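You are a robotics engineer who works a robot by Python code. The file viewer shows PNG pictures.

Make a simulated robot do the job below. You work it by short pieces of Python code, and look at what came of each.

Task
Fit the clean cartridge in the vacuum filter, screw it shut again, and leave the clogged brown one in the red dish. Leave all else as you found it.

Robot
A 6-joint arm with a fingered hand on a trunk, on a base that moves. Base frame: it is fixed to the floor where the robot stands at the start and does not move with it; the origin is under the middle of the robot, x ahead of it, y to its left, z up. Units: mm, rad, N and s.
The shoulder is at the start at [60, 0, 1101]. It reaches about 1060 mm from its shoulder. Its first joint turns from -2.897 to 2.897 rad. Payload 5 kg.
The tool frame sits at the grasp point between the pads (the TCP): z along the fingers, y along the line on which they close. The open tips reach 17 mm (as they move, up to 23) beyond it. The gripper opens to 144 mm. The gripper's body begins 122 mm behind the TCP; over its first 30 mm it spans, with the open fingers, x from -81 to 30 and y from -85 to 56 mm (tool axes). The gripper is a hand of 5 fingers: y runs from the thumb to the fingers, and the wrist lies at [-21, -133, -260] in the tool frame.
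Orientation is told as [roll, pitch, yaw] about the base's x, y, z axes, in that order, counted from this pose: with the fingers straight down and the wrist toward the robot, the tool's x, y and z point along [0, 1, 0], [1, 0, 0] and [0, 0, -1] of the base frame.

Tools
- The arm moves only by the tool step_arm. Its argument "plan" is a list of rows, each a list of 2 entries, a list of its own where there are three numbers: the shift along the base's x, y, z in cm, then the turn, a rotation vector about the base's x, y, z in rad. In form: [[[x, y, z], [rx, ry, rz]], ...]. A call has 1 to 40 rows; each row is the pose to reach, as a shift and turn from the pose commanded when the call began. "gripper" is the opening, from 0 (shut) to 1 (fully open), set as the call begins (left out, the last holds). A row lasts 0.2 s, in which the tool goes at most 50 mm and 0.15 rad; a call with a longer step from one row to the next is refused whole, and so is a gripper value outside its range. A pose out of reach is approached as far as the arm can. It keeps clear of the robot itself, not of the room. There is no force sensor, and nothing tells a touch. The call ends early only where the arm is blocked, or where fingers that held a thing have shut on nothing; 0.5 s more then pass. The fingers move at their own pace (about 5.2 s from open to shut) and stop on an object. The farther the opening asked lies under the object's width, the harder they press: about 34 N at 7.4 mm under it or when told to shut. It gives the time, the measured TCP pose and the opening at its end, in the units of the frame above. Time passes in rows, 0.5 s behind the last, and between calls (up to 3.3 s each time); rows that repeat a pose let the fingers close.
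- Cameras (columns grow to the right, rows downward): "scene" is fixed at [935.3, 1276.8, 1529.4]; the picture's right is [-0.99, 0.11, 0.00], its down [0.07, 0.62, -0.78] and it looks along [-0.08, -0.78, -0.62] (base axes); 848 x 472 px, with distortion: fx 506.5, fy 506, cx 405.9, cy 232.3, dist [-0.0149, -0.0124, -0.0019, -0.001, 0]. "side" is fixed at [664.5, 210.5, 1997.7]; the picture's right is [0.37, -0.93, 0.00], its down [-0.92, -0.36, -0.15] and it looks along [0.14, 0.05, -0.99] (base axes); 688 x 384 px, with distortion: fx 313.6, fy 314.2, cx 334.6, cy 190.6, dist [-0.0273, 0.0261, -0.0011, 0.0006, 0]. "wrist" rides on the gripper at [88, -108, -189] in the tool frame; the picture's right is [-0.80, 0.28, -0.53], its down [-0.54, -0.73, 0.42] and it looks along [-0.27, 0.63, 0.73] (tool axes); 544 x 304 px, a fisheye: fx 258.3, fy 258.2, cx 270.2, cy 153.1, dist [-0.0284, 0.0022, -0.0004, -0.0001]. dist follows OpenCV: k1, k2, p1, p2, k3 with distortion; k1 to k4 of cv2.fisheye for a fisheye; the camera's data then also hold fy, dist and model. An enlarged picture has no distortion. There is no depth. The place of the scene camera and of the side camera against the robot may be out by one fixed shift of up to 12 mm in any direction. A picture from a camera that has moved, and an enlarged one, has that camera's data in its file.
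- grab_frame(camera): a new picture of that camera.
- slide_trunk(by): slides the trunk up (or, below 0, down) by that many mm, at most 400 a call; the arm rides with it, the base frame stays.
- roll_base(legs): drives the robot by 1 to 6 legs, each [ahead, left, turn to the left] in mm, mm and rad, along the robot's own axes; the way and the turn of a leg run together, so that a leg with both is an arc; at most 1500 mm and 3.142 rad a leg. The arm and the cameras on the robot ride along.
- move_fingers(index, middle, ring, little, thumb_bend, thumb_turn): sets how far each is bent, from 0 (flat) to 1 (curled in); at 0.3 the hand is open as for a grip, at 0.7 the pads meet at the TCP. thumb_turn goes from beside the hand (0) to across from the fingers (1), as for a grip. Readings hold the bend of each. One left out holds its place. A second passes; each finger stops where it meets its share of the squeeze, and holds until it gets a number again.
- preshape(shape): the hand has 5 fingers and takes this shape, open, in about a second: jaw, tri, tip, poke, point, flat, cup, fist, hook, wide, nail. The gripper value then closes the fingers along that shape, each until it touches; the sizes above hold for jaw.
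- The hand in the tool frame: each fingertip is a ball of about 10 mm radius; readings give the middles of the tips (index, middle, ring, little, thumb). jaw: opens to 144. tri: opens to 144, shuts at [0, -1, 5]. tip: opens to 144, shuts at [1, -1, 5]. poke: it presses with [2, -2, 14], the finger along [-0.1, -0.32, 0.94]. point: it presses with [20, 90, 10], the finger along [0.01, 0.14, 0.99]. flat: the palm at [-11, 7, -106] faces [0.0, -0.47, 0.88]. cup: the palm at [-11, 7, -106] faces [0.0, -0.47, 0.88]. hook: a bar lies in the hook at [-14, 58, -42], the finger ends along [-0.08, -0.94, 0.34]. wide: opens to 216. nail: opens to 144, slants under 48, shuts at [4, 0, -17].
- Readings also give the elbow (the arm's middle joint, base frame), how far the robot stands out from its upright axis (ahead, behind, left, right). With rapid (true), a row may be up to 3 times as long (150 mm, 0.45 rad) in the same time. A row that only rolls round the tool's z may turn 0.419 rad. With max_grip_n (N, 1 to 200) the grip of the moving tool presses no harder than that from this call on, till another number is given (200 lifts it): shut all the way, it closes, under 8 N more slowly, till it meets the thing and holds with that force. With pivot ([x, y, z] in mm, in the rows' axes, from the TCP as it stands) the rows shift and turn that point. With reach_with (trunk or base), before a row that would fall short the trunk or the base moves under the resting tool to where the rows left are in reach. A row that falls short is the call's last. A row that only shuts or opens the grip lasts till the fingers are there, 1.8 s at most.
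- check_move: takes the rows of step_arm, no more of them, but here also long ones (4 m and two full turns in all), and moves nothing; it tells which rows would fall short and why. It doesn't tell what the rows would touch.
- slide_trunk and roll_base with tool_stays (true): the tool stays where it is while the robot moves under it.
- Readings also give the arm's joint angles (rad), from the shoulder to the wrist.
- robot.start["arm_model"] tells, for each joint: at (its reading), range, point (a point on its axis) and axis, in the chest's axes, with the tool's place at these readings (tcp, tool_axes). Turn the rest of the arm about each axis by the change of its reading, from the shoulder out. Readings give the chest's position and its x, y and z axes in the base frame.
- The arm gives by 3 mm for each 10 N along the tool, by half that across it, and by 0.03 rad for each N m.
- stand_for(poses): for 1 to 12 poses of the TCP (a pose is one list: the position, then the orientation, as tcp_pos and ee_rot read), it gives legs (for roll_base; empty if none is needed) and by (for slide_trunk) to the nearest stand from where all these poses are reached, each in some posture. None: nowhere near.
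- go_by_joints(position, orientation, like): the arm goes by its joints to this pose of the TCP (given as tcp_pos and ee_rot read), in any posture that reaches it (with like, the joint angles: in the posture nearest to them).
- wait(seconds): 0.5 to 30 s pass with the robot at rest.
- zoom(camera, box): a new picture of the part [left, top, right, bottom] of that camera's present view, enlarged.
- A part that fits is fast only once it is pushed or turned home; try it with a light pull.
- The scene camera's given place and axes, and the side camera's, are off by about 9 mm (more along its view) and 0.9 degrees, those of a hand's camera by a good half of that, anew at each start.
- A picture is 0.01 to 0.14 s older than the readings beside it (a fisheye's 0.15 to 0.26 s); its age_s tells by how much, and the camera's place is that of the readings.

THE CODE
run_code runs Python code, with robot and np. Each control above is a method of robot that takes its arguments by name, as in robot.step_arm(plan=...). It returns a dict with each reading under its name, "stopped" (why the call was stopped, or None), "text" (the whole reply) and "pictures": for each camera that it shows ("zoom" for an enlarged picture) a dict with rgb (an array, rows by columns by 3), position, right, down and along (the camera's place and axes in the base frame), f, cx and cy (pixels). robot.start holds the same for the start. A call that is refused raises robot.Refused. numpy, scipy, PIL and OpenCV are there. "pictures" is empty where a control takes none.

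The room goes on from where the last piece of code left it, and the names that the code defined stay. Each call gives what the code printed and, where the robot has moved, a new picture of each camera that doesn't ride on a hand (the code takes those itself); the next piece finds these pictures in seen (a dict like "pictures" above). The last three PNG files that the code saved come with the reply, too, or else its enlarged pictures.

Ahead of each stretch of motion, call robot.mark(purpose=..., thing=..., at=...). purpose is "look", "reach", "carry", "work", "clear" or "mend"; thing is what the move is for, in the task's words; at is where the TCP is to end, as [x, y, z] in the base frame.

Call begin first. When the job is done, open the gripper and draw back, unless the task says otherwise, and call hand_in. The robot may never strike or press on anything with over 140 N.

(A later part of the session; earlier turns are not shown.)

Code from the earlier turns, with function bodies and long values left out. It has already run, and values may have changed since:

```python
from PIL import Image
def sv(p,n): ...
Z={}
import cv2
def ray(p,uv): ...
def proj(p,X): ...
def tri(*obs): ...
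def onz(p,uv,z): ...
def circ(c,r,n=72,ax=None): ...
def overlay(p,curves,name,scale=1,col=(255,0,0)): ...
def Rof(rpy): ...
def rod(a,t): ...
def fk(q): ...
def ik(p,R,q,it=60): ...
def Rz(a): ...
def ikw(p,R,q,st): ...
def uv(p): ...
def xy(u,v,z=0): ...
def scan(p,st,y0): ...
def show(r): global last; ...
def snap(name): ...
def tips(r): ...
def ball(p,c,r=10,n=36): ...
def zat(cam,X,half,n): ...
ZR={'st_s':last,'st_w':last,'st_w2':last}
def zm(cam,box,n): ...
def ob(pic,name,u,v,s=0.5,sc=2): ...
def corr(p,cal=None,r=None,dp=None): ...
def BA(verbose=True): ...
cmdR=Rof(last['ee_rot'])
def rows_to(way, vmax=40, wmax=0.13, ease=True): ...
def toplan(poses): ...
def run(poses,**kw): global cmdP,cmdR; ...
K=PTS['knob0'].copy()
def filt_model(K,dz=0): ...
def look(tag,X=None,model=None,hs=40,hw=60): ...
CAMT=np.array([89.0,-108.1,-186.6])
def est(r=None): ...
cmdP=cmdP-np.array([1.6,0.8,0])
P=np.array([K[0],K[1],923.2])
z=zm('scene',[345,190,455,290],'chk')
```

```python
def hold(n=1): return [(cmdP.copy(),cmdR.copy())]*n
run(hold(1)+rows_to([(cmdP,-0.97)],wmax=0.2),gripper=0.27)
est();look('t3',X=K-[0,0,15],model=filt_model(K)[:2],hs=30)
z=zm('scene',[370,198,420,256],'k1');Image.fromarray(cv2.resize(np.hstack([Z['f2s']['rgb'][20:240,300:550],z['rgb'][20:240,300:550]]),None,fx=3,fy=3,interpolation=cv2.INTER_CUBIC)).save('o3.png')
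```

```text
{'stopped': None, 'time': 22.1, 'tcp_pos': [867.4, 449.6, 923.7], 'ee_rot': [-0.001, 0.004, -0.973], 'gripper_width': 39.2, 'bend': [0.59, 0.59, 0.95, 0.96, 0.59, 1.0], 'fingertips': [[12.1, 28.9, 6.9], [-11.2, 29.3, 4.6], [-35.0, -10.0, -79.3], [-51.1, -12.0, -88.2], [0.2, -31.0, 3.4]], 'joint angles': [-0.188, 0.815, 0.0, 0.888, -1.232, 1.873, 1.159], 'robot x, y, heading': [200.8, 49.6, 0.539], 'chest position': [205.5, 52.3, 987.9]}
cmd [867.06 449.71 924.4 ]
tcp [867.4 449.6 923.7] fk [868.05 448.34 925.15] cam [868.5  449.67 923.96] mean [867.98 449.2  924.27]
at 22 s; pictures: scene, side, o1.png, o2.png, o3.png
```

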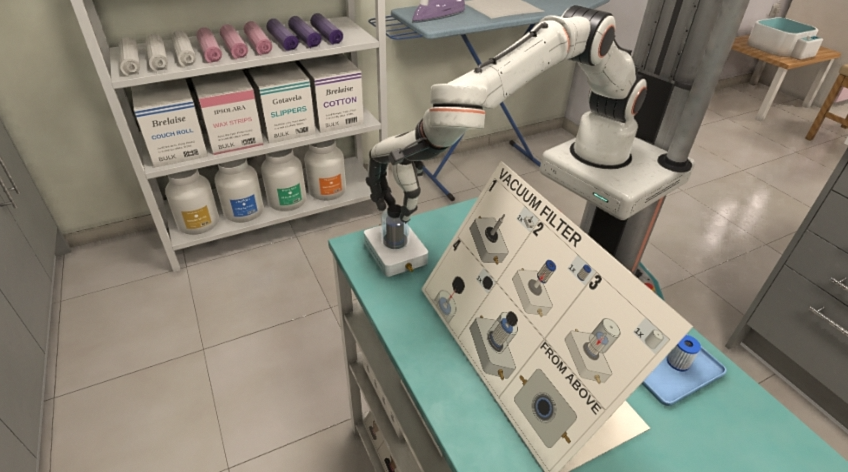

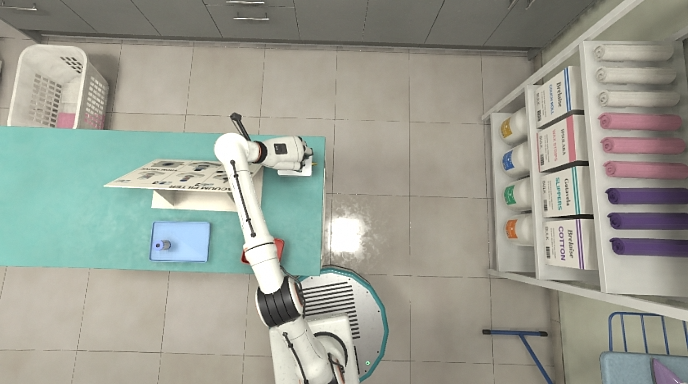

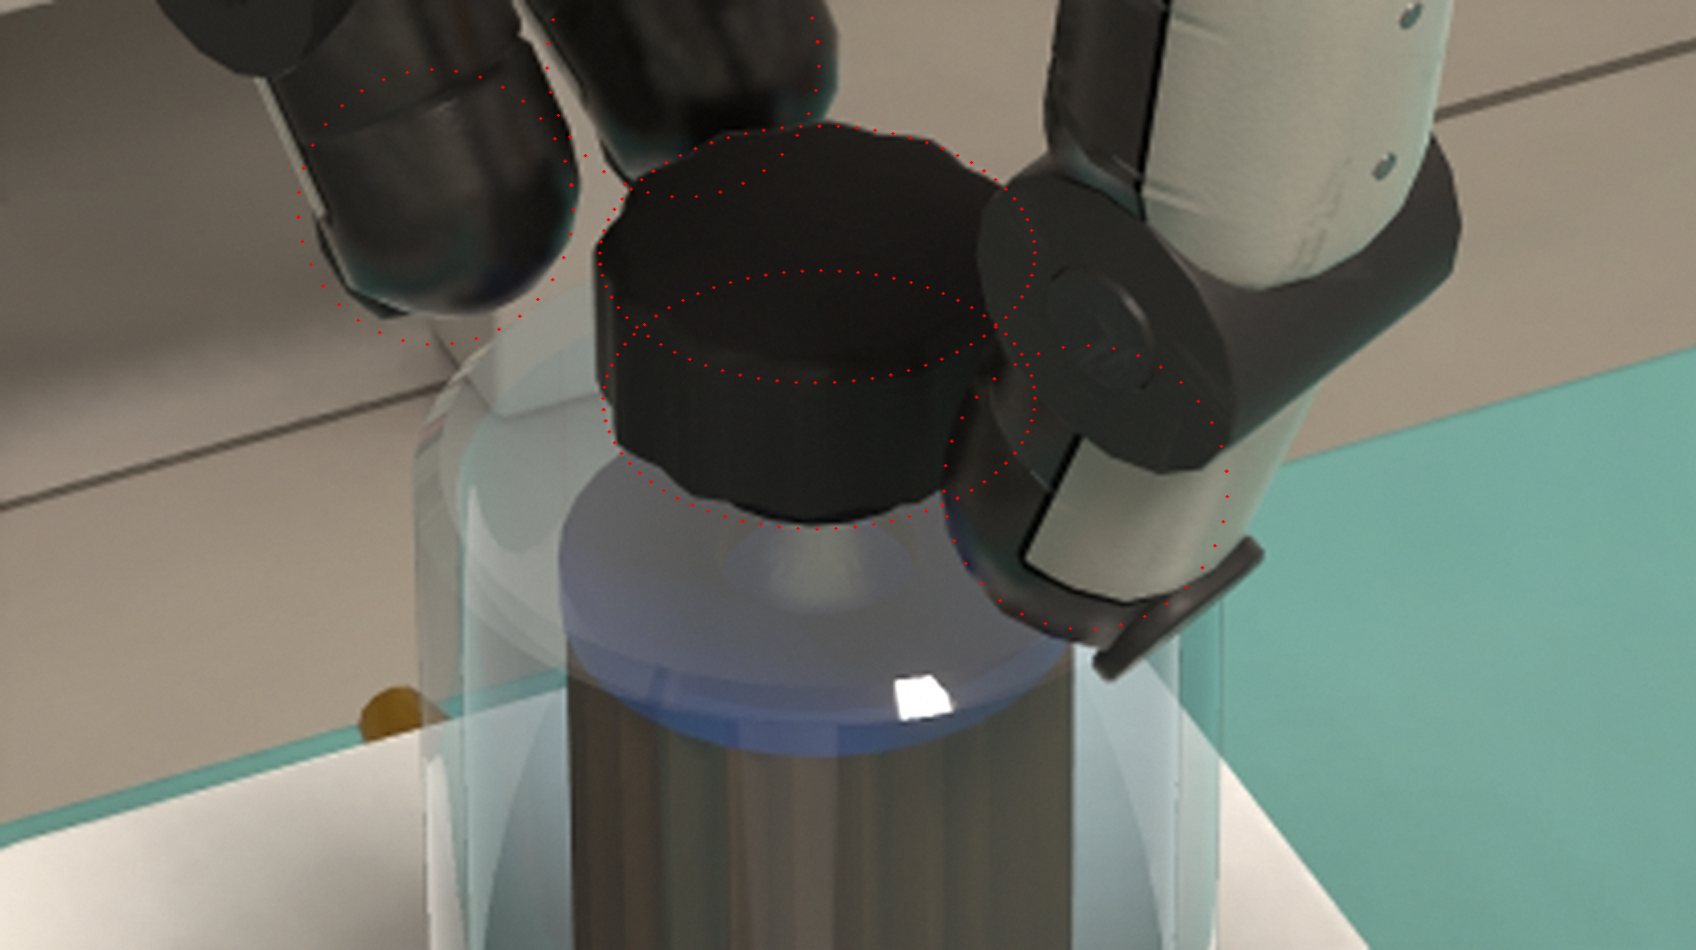

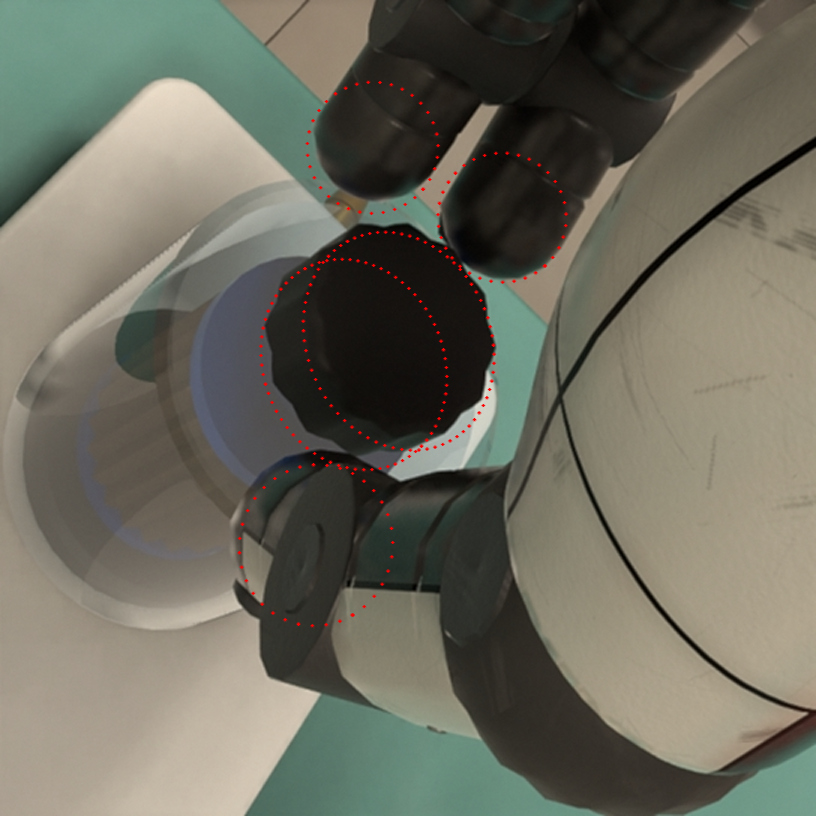

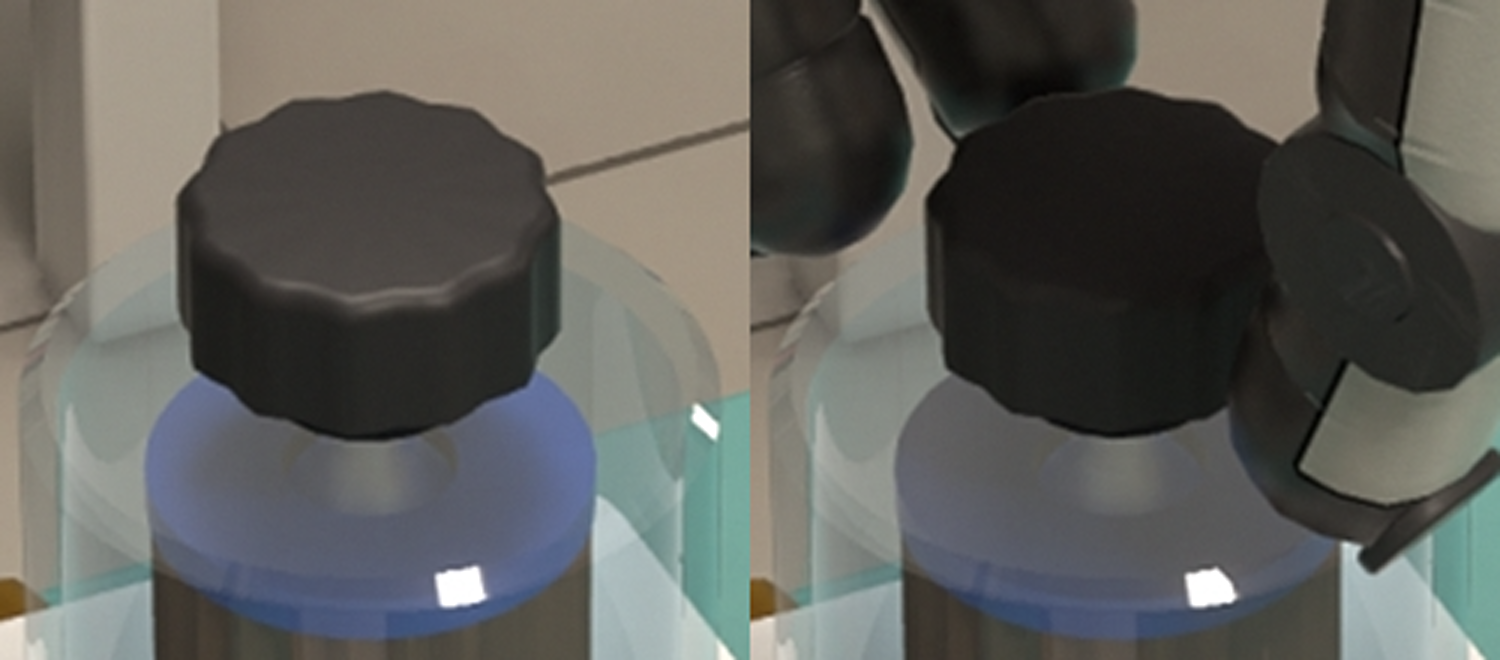

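```python
def edge_row(im,c0,c1,r0,r1):
    g=im[r0:r1,c0:c1].astype(float).mean((1,2));d=np.diff(g);i=int(np.argmax(np.abs(d)));s=slice(max(0,i-2),i+3)
    wv=np.abs(d[s]);return r0+0.5+float((np.arange(len(d))[s]*wv).sum()/wv.sum())
E0=edge_row(Z['f2s']['rgb'],419,429,150,176)
def knob_rise(n): return round((E0-edge_row(Z[n]['rgb'],419,429,135,176))/4145*1020/0.81,2)
print(E0,knob_rise('k1'))
YA,YB=-0.97,1.72
def stroke_off(h,tag):
    p0=np.array([K[0],K[1],923.2+h])
    run([(p0,Rof([0,0,YA]))]*4+[(p0+[0,0,0.43*s+2.0*s**3],Rof([0,0,YA+(YB-YA)*s])) for s in np.r_[0.5,np.arange(1.5,18.6,1),19]/19],gripper=0.0,max_grip_n=25)
    est();zm('scene',[370,198,420,256],tag+'s');zm('wrist',[180,145,280,225],tag+'w')
stroke_off(0.4,'e2')
def pair(names,out,fx=2):
    ims=[Z[n]['rgb'] for n in names];Image.fromarray(cv2.resize(np.hstack(ims),None,fx=fx,fy=fx,interpolation=cv2.INTER_CUBIC)).save(out)
pair(['t2_w','e2w'],'o1.png',1.5);pair(['e2s'],'o2.png')
```

```text
166.5103519668737 0.3
{'stopped': None, 'time': 28.1, 'tcp_pos': [869.0, 448.8, 925.3], 'ee_rot': [-0.006, 0.003, 1.722], 'gripper_width': 22.7, 'bend': [0.66, 0.66, 1.0, 1.0, 0.62, 1.0], 'fingertips': [[12.4, 19.0, 4.6], [-13.7, 18.8, 5.7], [-34.5, -7.5, -93.0], [-51.9, -8.9, -100.0], [1.6, -24.2, 3.3]], 'joint angles': [0.19, 0.805, 0.0, 0.906, 0.175, 1.592, -1.97], 'robot x, y, heading': [200.7, 49.6, 0.539], 'chest position': [205.1, 52.1, 986.9]}
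cmd [867.06 449.71 926.03]
tcp [869.  448.8 925.3] fk [868.58 448.5  923.92] cam [870.49 451.09 925.31] mean [869.36 449.46 924.84]
at 28 s; pictures: scene, side, o1.png, o2.png
```

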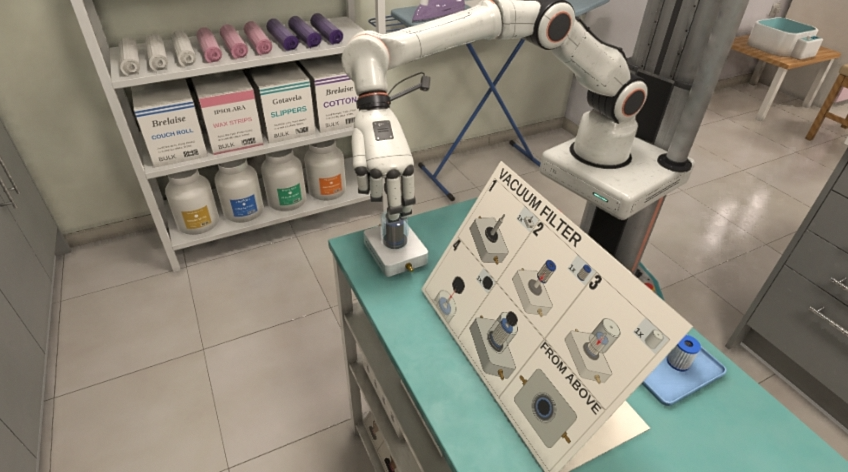

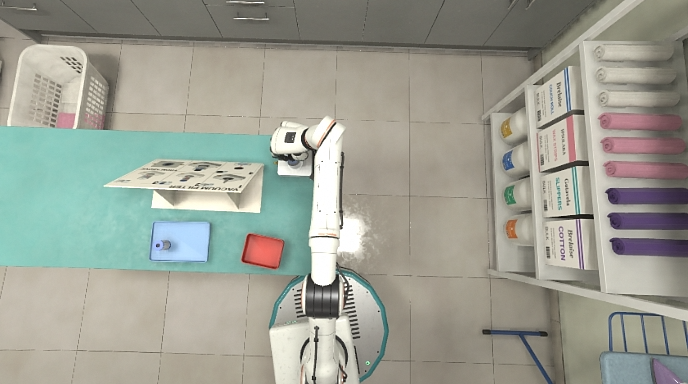

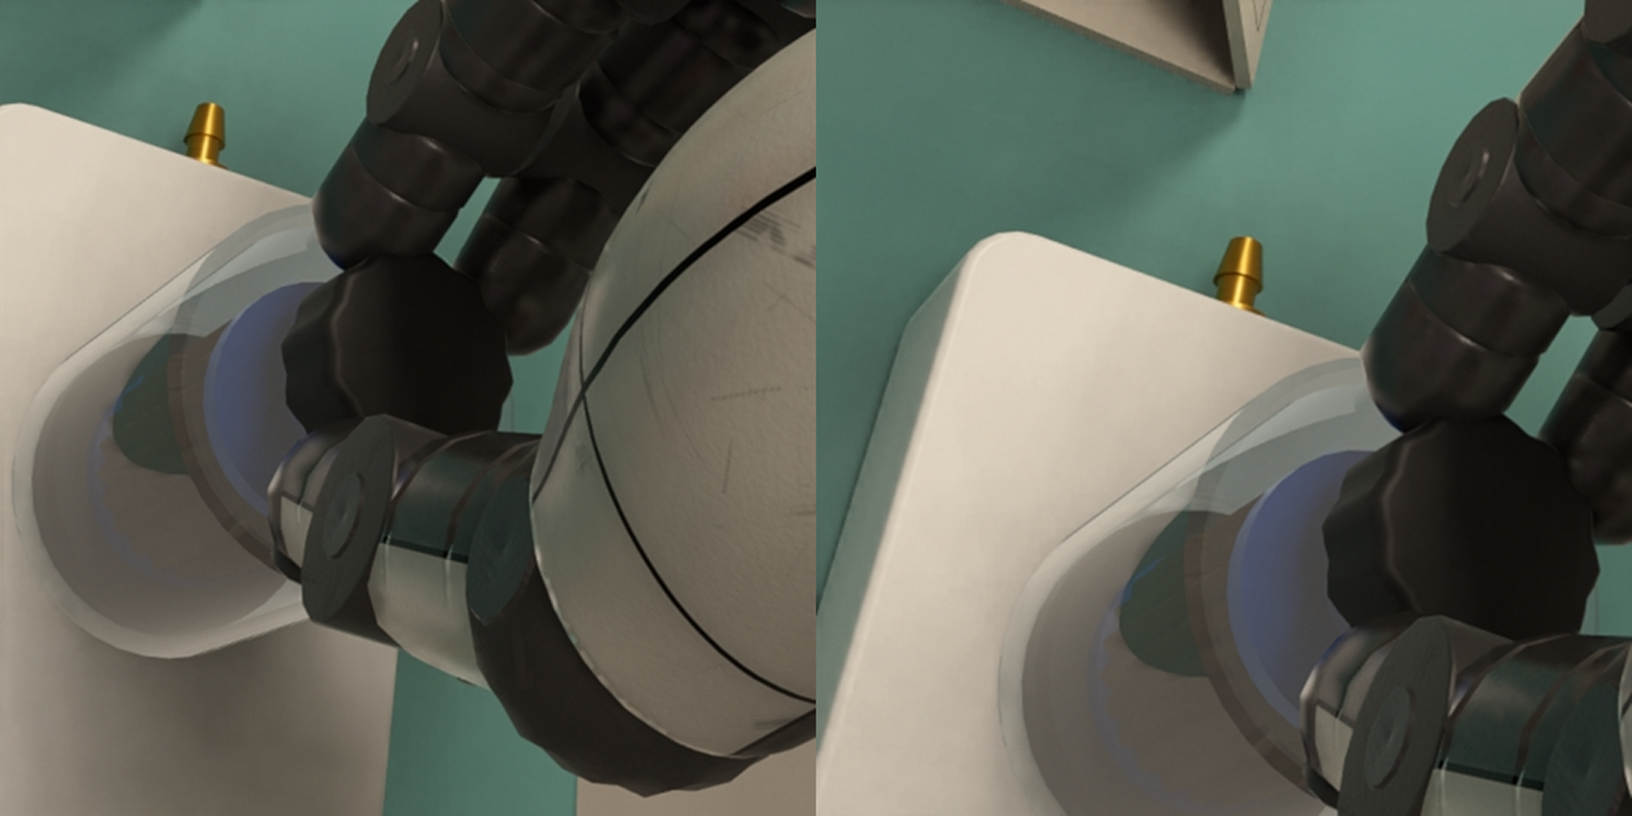

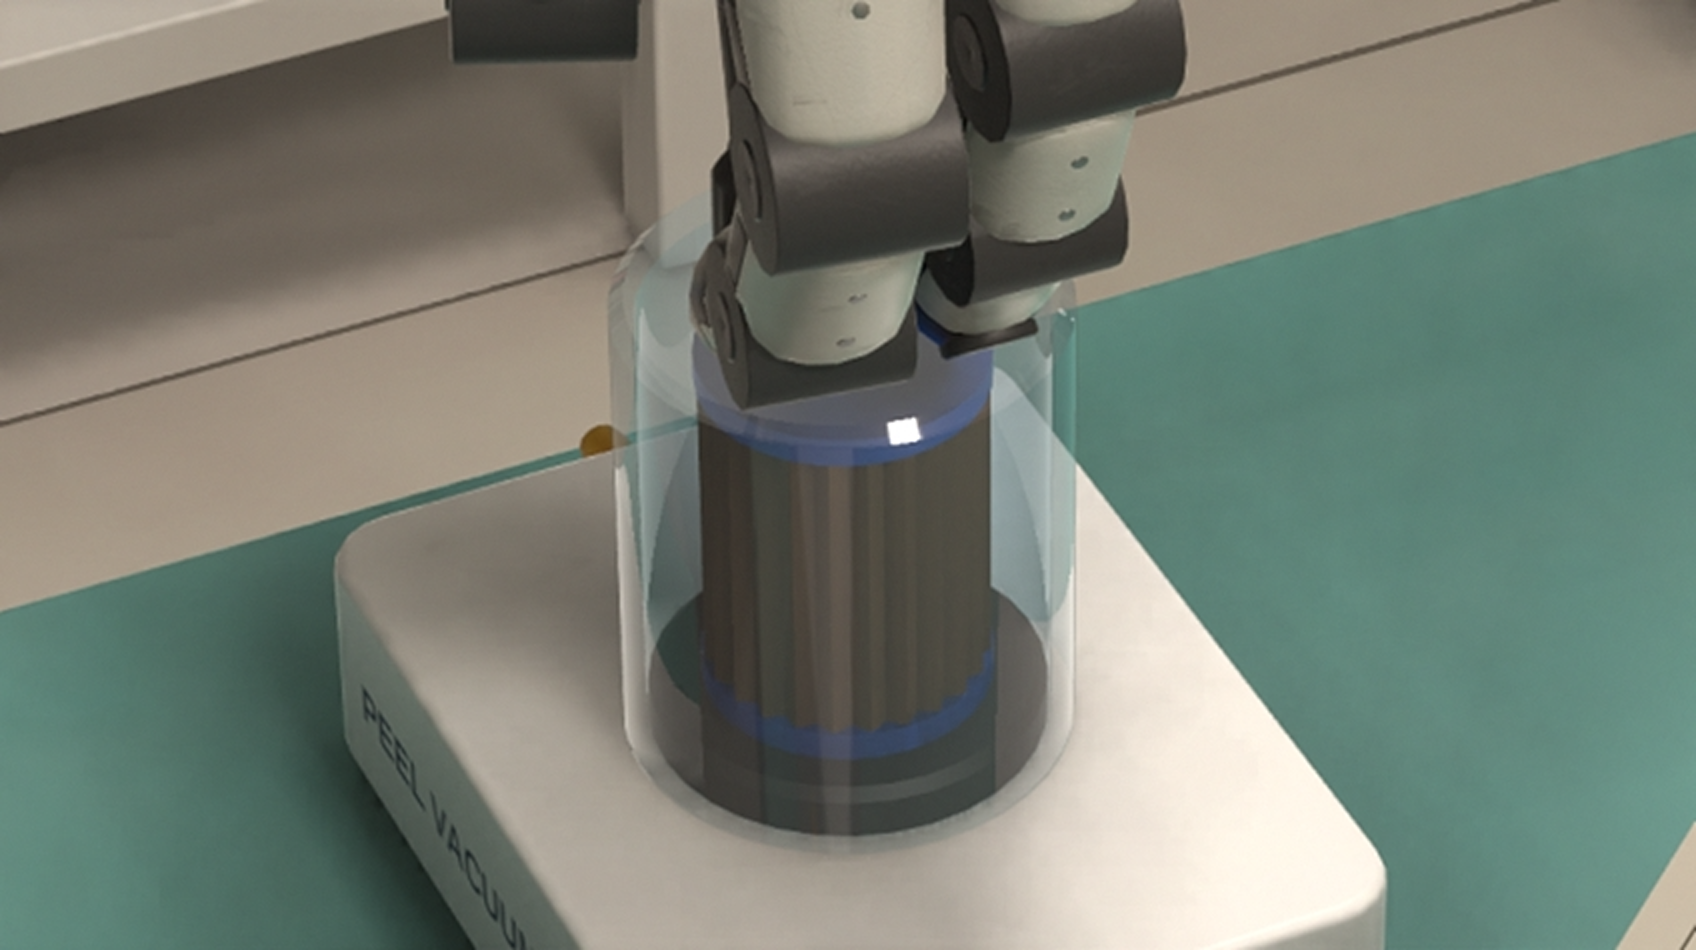

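```python
def toolcam(n):
    p=Z[n];Rt=Rof(ZR[n]['ee_rot']);o=dict(p)
    for k in ['right','down','along']: o[k]=Rt.T@p[k]
    return o
def warp(a,b):
    A,B=(toolcam(a),toolcam(b)) if Z[a]['cam']=='wrist' else (Z[a],Z[b])
    M=lambda p:np.array([[p['f'],0,p['cx']],[0,p['f'],p['cy']],[0,0,1]])@np.stack([p['right'],p['down'],p['along']])
    return cv2.warpPerspective(A['rgb'],M(B)@np.linalg.inv(M(A)),B['rgb'].shape[1::-1],flags=cv2.INTER_CUBIC)
def shift(a,b,box):
    l,t,r,bt=box;g=lambda im:cv2.GaussianBlur(cv2.cvtColor(im,cv2.COLOR_RGB2GRAY).astype(np.float32),(0,0),1)
    gm=lambda im:np.hypot(cv2.Sobel(np.log(g(im)+10),cv2.CV_32F,1,0),cv2.Sobel(np.log(g(im)+10),cv2.CV_32F,0,1))
    A=gm(a)[t:bt,l:r];m=14;B=cv2.copyMakeBorder(gm(b),m,m,m,m,0)[t:bt+2*m,l:r+2*m]
    c=cv2.matchTemplate(B,A,cv2.TM_CCOEFF_NORMED);j,i=np.unravel_index(c.argmax(),c.shape);j=min(max(j,1),2*m-1);i=min(max(i,1),2*m-1)
    sp=lambda a,b,c:0.5*(a-c)/(a-2*b+c)
    return np.array([i-m+sp(*c[j,i-1:i+2]),j-m+sp(*c[j-1:j+2,i]),c.max()])
for n in ['k1','e2s']:
    print(n,[shift(Z['f2s']['rgb'],Z[n]['rgb'],b) for b in [(160,240,260,440),(620,360,710,460),(320,370,540,430),(345,205,505,245)]])
a=warp('t2_w','e2w');b=Z['e2w']['rgb']
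for nm,bx in [('nozzle',(250,145,310,215)),('cart',(262,320,300,440)),('knob left',(328,320,360,425)),('knob right',(505,350,530,430))]: print(nm,shift(a,b,bx))
print(toolcam('t2_w')['along'],toolcam('e2w')['along'],Z['e2w']['f'])
Image.fromarray(cv2.resize(np.hstack([a,b]),None,fx=1.5,fy=1.5)).save('o1.png')
z=corr('e2w');print(proj(z,K+[0,0,-12])-proj(z,K+[0,0,-13]))
z=zm('side',[255,135,335,190],'chk_t');overlay(z,[],'o2.png',2)
print(shift(Z['filt_t']['rgb'],z['rgb'],(215,240,280,300)),shift(Z['filt_t']['rgb'],z['rgb'],(190,175,230,210)))
```

```text
k1 [array([-0.02,  0.  ,  0.98]), array([-0.05,  0.13,  0.99]), array([-0.07,  0.1 ,  0.98]), array([-0.13,  0.28,  0.94])]
e2s [array([-0.56, -0.34,  0.78]), array([-1.17, -1.61,  0.99]), array([-1.15, -0.19,  0.98]), array([-1.75,  0.01,  0.96])]
nozzle [0.23 7.39 0.96]
cart [-6.14  6.77  0.95]
knob left [-5.02  7.85  0.98]
knob right [-4.83 10.43  0.89]
[-0.27  0.63  0.73] [-0.27  0.63  0.73] 1308.0
[[ 2.61 -1.43]]
[-0.26 -0.52  0.97] [-0.12 -0.39  0.94]
at 28 s; pictures: o1.png, o2.png
```

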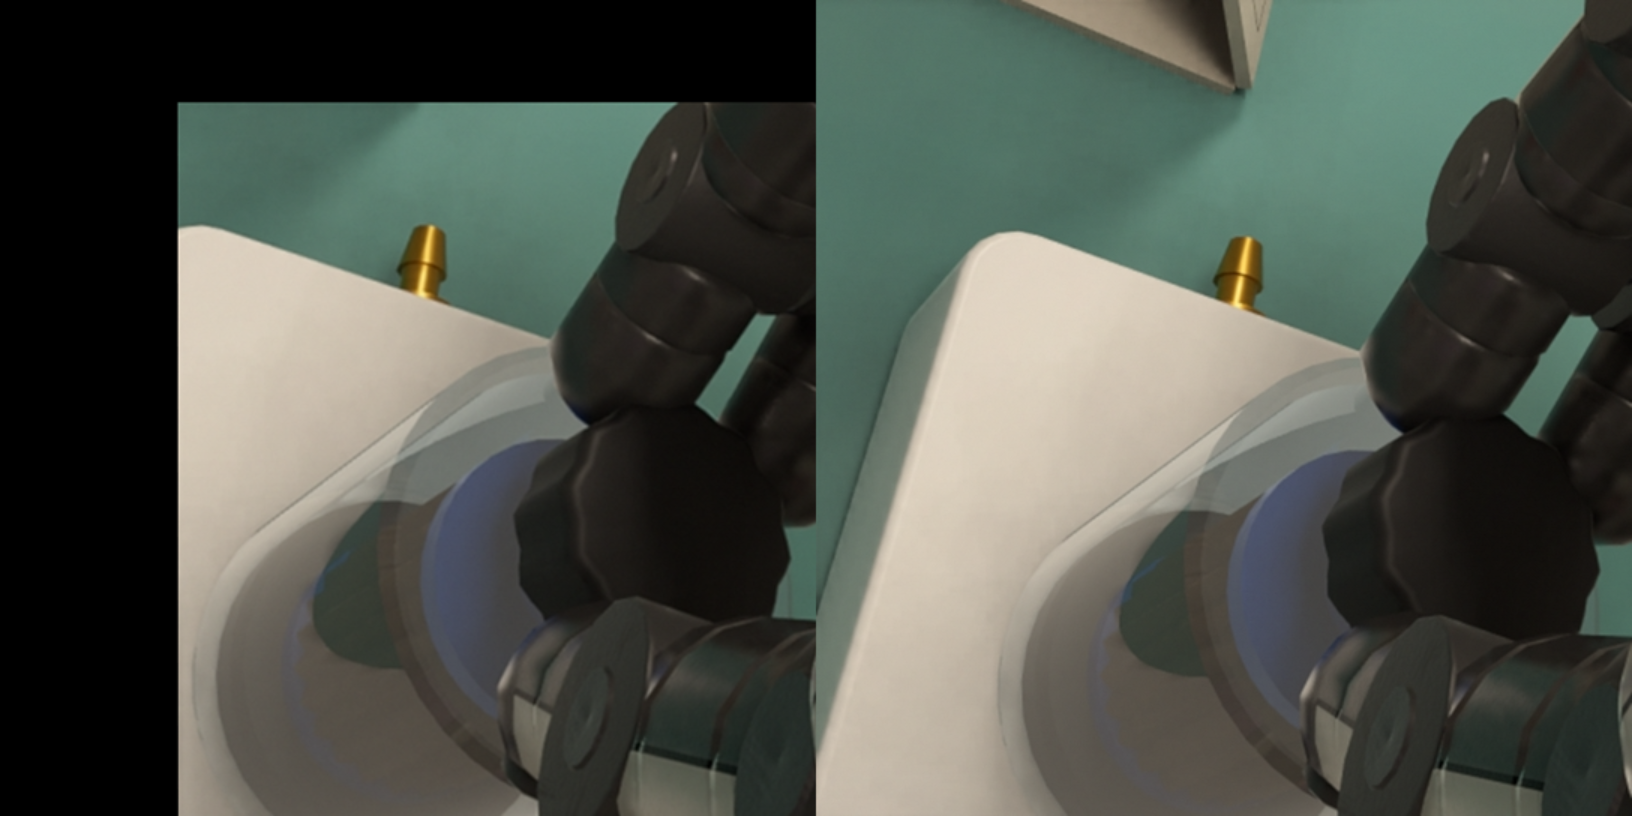

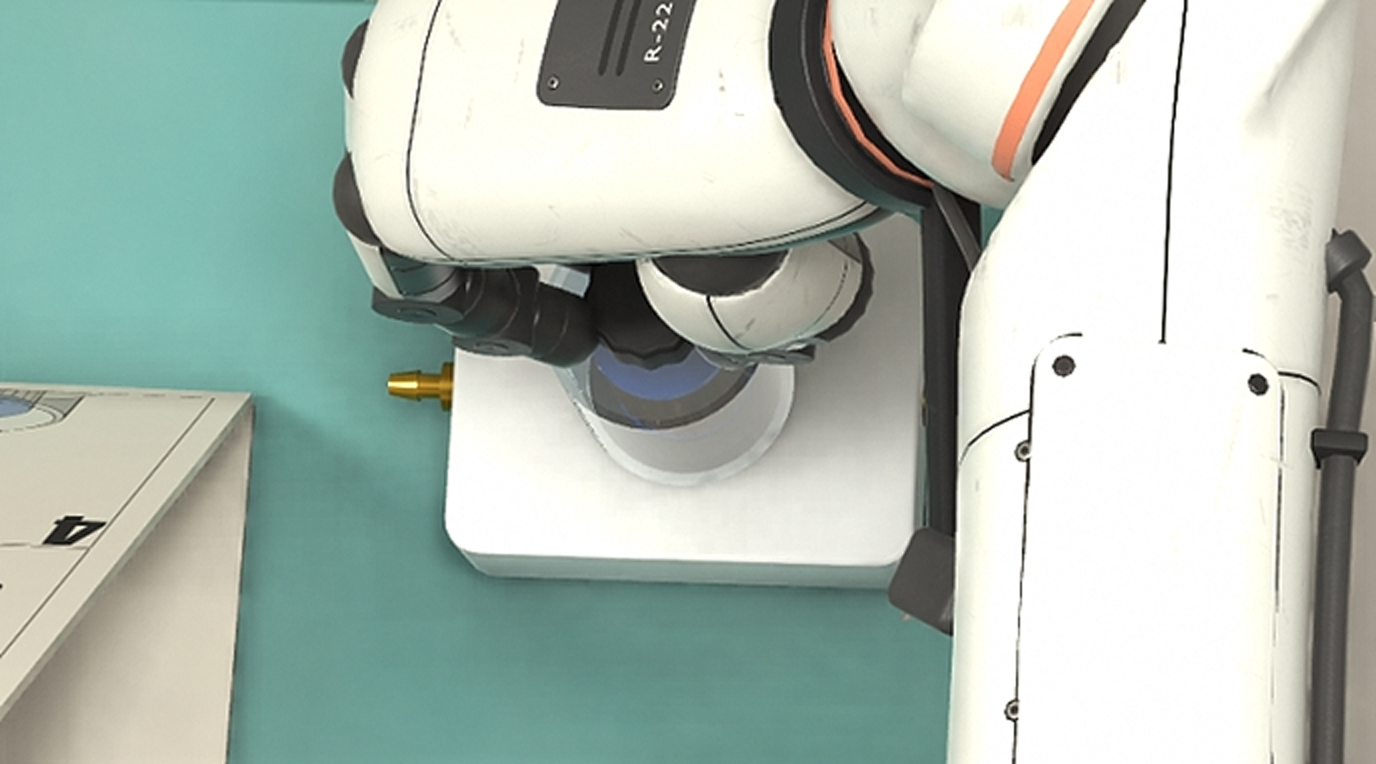

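```python
def back(h,tag):
    run(hold(1)+rows_to([(np.array([K[0],K[1],923.2+h]),YA)],wmax=0.148,ease=False),gripper=0.26)
    zm('scene',[370,198,420,256],tag)
    print('RISE',knob_rise(tag),'body',[shift(Z['f2s']['rgb'],Z[tag]['rgb'],b) for b in [(160,240,260,440),(620,360,710,460),(320,370,540,430)]])
def stroke_off(h,tag,prev):
    p0=np.array([K[0],K[1],923.2+h])
    run([(p0,Rof([0,0,YA]))]*2+[(p0+[-0.9*s,-0.7*s,0.43*s+1.3*s**3],Rof([0,0,YA+(YB-YA)*s])) for s in np.r_[0.5,np.arange(1.5,18.6,1),19]/19],gripper=0.0,max_grip_n=25)
    est();zm('scene',[370,198,420,256],tag+'s');zm('wrist',[180,145,280,225],tag+'w')
    a,b=Z[prev+'w']['rgb'],Z[tag+'w']['rgb']
    c=shift(a,b,(256,327,294,447));k=shift(a,b,(323,328,355,433));print('cart',c,'knob',k,'rel rise mm',(k[0]-c[0])/2.6)
    print('body',[shift(Z['f2s']['rgb'],Z[tag+'s']['rgb'],b) for b in [(160,240,260,440),(620,360,710,460),(320,370,540,430)]])
    pair([prev+'w',tag+'w'],'o1.png',1.5)
    return (k[0]-c[0])/2.6
back(0.85,'k2');stroke_off(0.85,'e3','e2')
def knobs(ns,out): Image.fromarray(cv2.resize(np.hstack([Z[n]['rgb'][10:240,320:530] for n in ns]),None,fx=2.5,fy=2.5,interpolation=cv2.INTER_CUBIC)).save(out)
knobs(['f2s','k1','k2'],'o2.png')
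```

```text
{'stopped': None, 'time': 33.4, 'tcp_pos': [868.3, 451.8, 926.0], 'ee_rot': [0.008, 0.004, -0.977], 'gripper_width': 37.5, 'bend': [0.59, 0.6, 0.95, 0.96, 0.59, 1.0], 'fingertips': [[12.2, 28.6, 6.1], [-12.8, 28.9, 4.8], [-34.3, -9.5, -79.0], [-50.7, -11.4, -87.4], [0.1, -29.8, 4.5]], 'joint angles': [-0.19, 0.813, 0.0, 0.892, -1.229, 1.864, 1.171], 'robot x, y, heading': [200.8, 49.7, 0.539], 'chest position': [204.1, 53.5, 988.8]}
cmd [867.06 449.71 924.05]
RISE 0.68 body [array([-0.15,  0.17,  0.97]), array([-0.14,  0.27,  0.99]), array([-0.14,  0.16,  0.98])]
{'stopped': None, 'time': 39.0, 'tcp_pos': [866.7, 446.5, 925.9], 'ee_rot': [-0.001, 0.001, 1.72], 'gripper_width': 22.2, 'bend': [0.65, 0.64, 1.0, 1.0, 0.63, 1.0], 'fingertips': [[11.7, 18.9, 4.6], [-13.5, 20.8, 4.1], [-36.4, -5.8, -93.1], [-52.7, -6.7, -100.0], [-0.3, -21.5, 4.7]], 'joint angles': [0.192, 0.799, 0.0, 0.915, 0.178, 1.595, -1.972], 'robot x, y, heading': [200.8, 49.6, 0.539], 'chest position': [204.8, 53.0, 987.5]}
cmd [866.16 449.01 925.78]
tcp [866.7 446.5 925.9] fk [866.1  448.31 925.52] cam [869.45 448.57 926.68] mean [867.42 447.79 926.04]
cart [10.84  0.35  0.92] knob [12.24  0.86  0.9 ] rel rise mm 0.5387715594126627
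body [array([-0.52, -0.33,  0.79]), array([-0.05, -0.1 ,  0.99]), array([-0.96, -0.05,  0.99])]
at 39 s; pictures: scene, side, o1.png, o2.png
```

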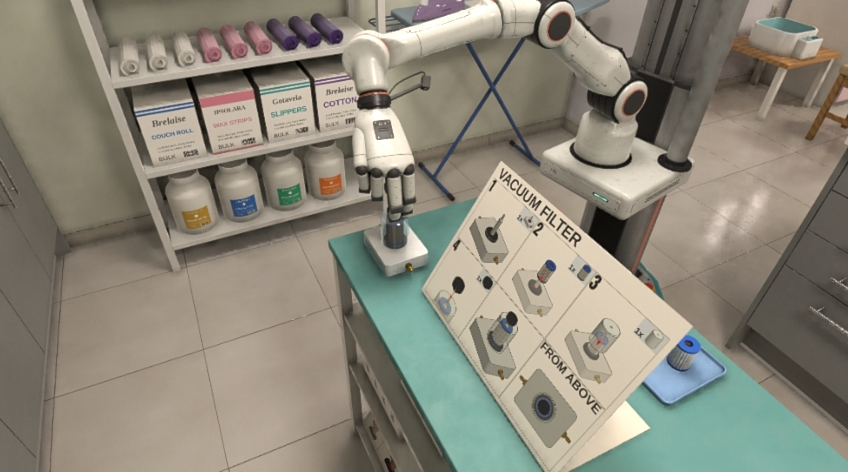

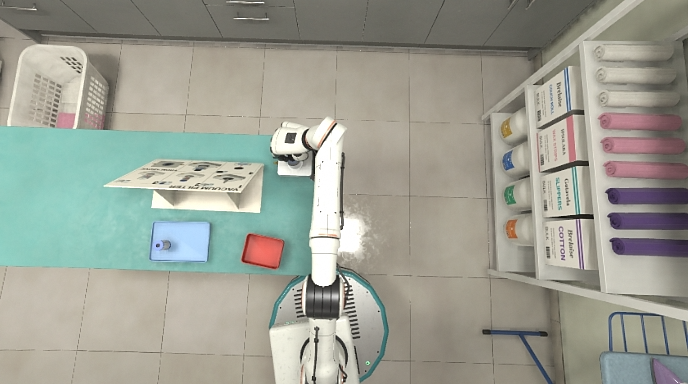

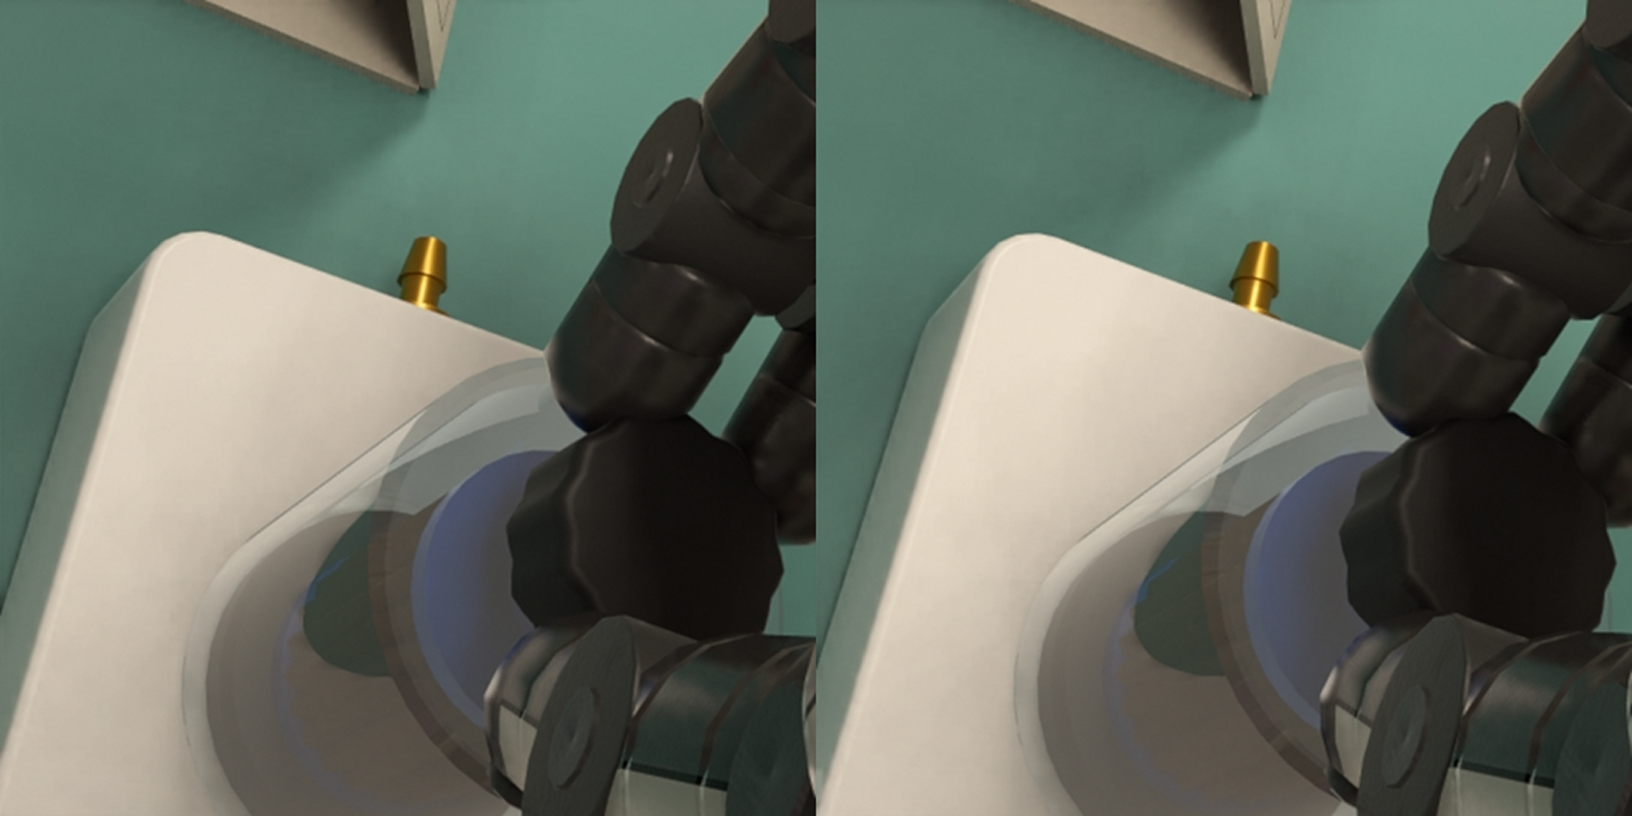

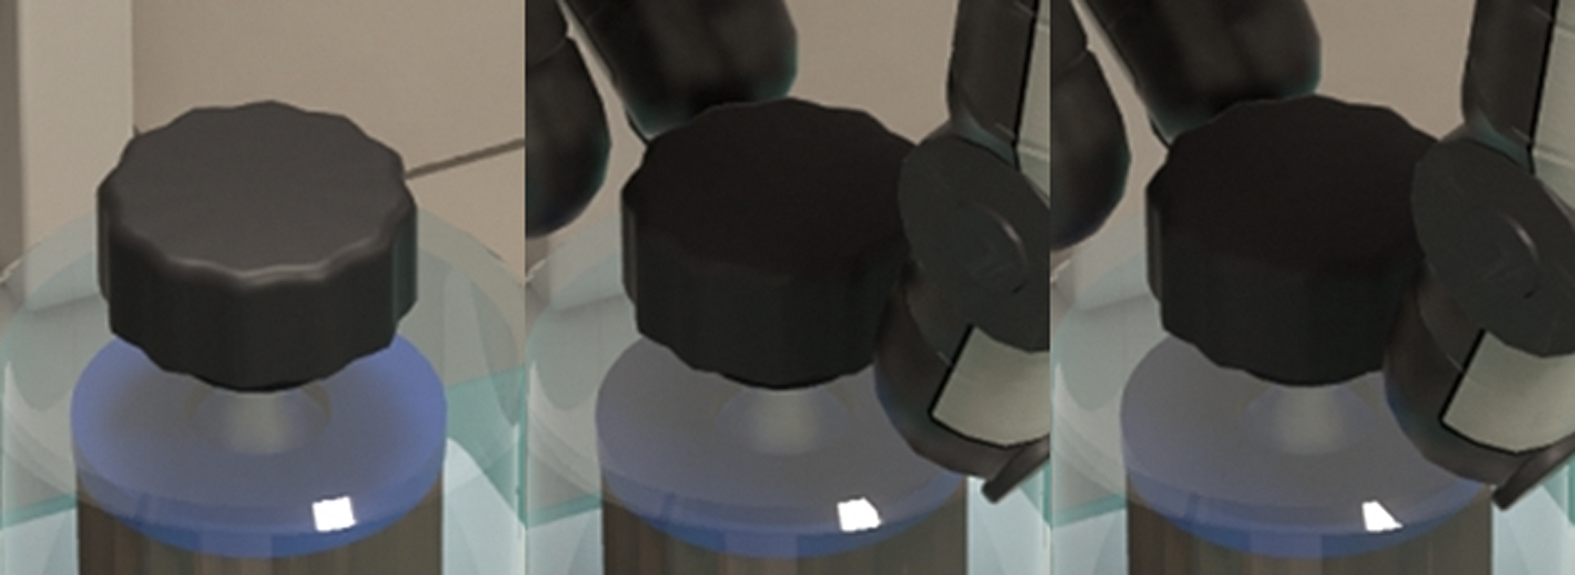

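```python
def stroke_off(h,tag,prev,pull=2.0):
    p0=np.array([K[0],K[1],923.2+h])
    run([(p0,Rof([0,0,YA]))]*2+[(p0+[-0.9*s,-0.7*s,0.43*s+pull*s**4],Rof([0,0,YA+(YB-YA)*s])) for s in np.r_[0.5,np.arange(1.5,18.6,1),19]/19],gripper=0.0,max_grip_n=25)
    est();zm('scene',[370,198,420,256],tag+'s');zm('wrist',[180,145,280,225],tag+'w')
    a,b=Z[prev+'w']['rgb'],Z[tag+'w']['rgb']
    c=shift(a,b,(262,327,302,447));k=shift(a,b,(330,328,366,433));print('cart',c,'knob',k,'rel rise mm',(k[0]-c[0])/2.6)
    print('body',[shift(Z['f2s']['rgb'],Z[tag+'s']['rgb'],b) for b in [(160,240,260,440),(620,360,710,460),(320,370,540,430)]])
    pair([prev+'w',tag+'w'],'o1.png',1.3)
    return (k[0]-c[0])/2.6
back(0.8,'k3');est();stroke_off(0.8,'e4','e3')
knobs(['f2s','k2','k3'],'o2.png')
```

```text
{'stopped': None, 'time': 44.4, 'tcp_pos': [867.5, 451.2, 922.9], 'ee_rot': [0.001, 0.0, -0.97], 'gripper_width': 37.2, 'bend': [0.6, 0.6, 0.95, 0.96, 0.6, 1.0], 'fingertips': [[12.4, 28.0, 5.1], [-13.0, 28.0, 6.2], [-34.6, -10.0, -79.0], [-51.0, -12.0, -88.4], [-0.7, -29.5, 3.3]], 'joint angles': [-0.192, 0.813, 0.0, 0.895, -1.232, 1.862, 1.166], 'robot x, y, heading': [200.8, 49.6, 0.539], 'chest position': [205.6, 53.2, 987.8]}
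cmd [867.06 449.71 924.  ]
RISE 1.19 body [array([-0.2 ,  0.24,  0.97]), array([-0.22,  0.39,  0.98]), array([-0.2 ,  0.21,  0.98])]
tcp [867.5 451.2 922.9] fk [867.99 451.11 924.21] cam [867.35 450.02 924.31] mean [867.61 450.78 923.81]
{'stopped': None, 'time': 50.1, 'tcp_pos': [868.4, 446.2, 923.7], 'ee_rot': [-0.004, 0.004, 1.721], 'gripper_width': 21.8, 'bend': [0.65, 0.64, 1.0, 1.0, 0.64, 1.0], 'fingertips': [[11.4, 20.3, 4.4], [-13.2, 19.7, 5.7], [-35.1, -7.4, -93.3], [-52.3, -7.2, -100.1], [1.8, -22.7, 4.0]], 'joint angles': [0.192, 0.801, 0.0, 0.913, 0.175, 1.593, -1.974], 'robot x, y, heading': [200.8, 49.6, 0.539], 'chest position': [205.6, 51.2, 987.5]}
cmd [866.16 449.01 926.43]
tcp [868.4 446.2 923.7] fk [868.14 445.8  924.25] cam [870.57 448.47 925.23] mean [869.04 446.82 924.39]
cart [-4.82 -5.35  0.94] knob [-3.84 -7.89  0.98] rel rise mm 0.3778530599979254
body [array([-0.83, -0.05,  0.8 ]), array([-0.94, -0.95,  0.99]), array([-0.9 ,  0.09,  0.99])]
at 50 s; pictures: scene, side, o1.png, o2.png
```

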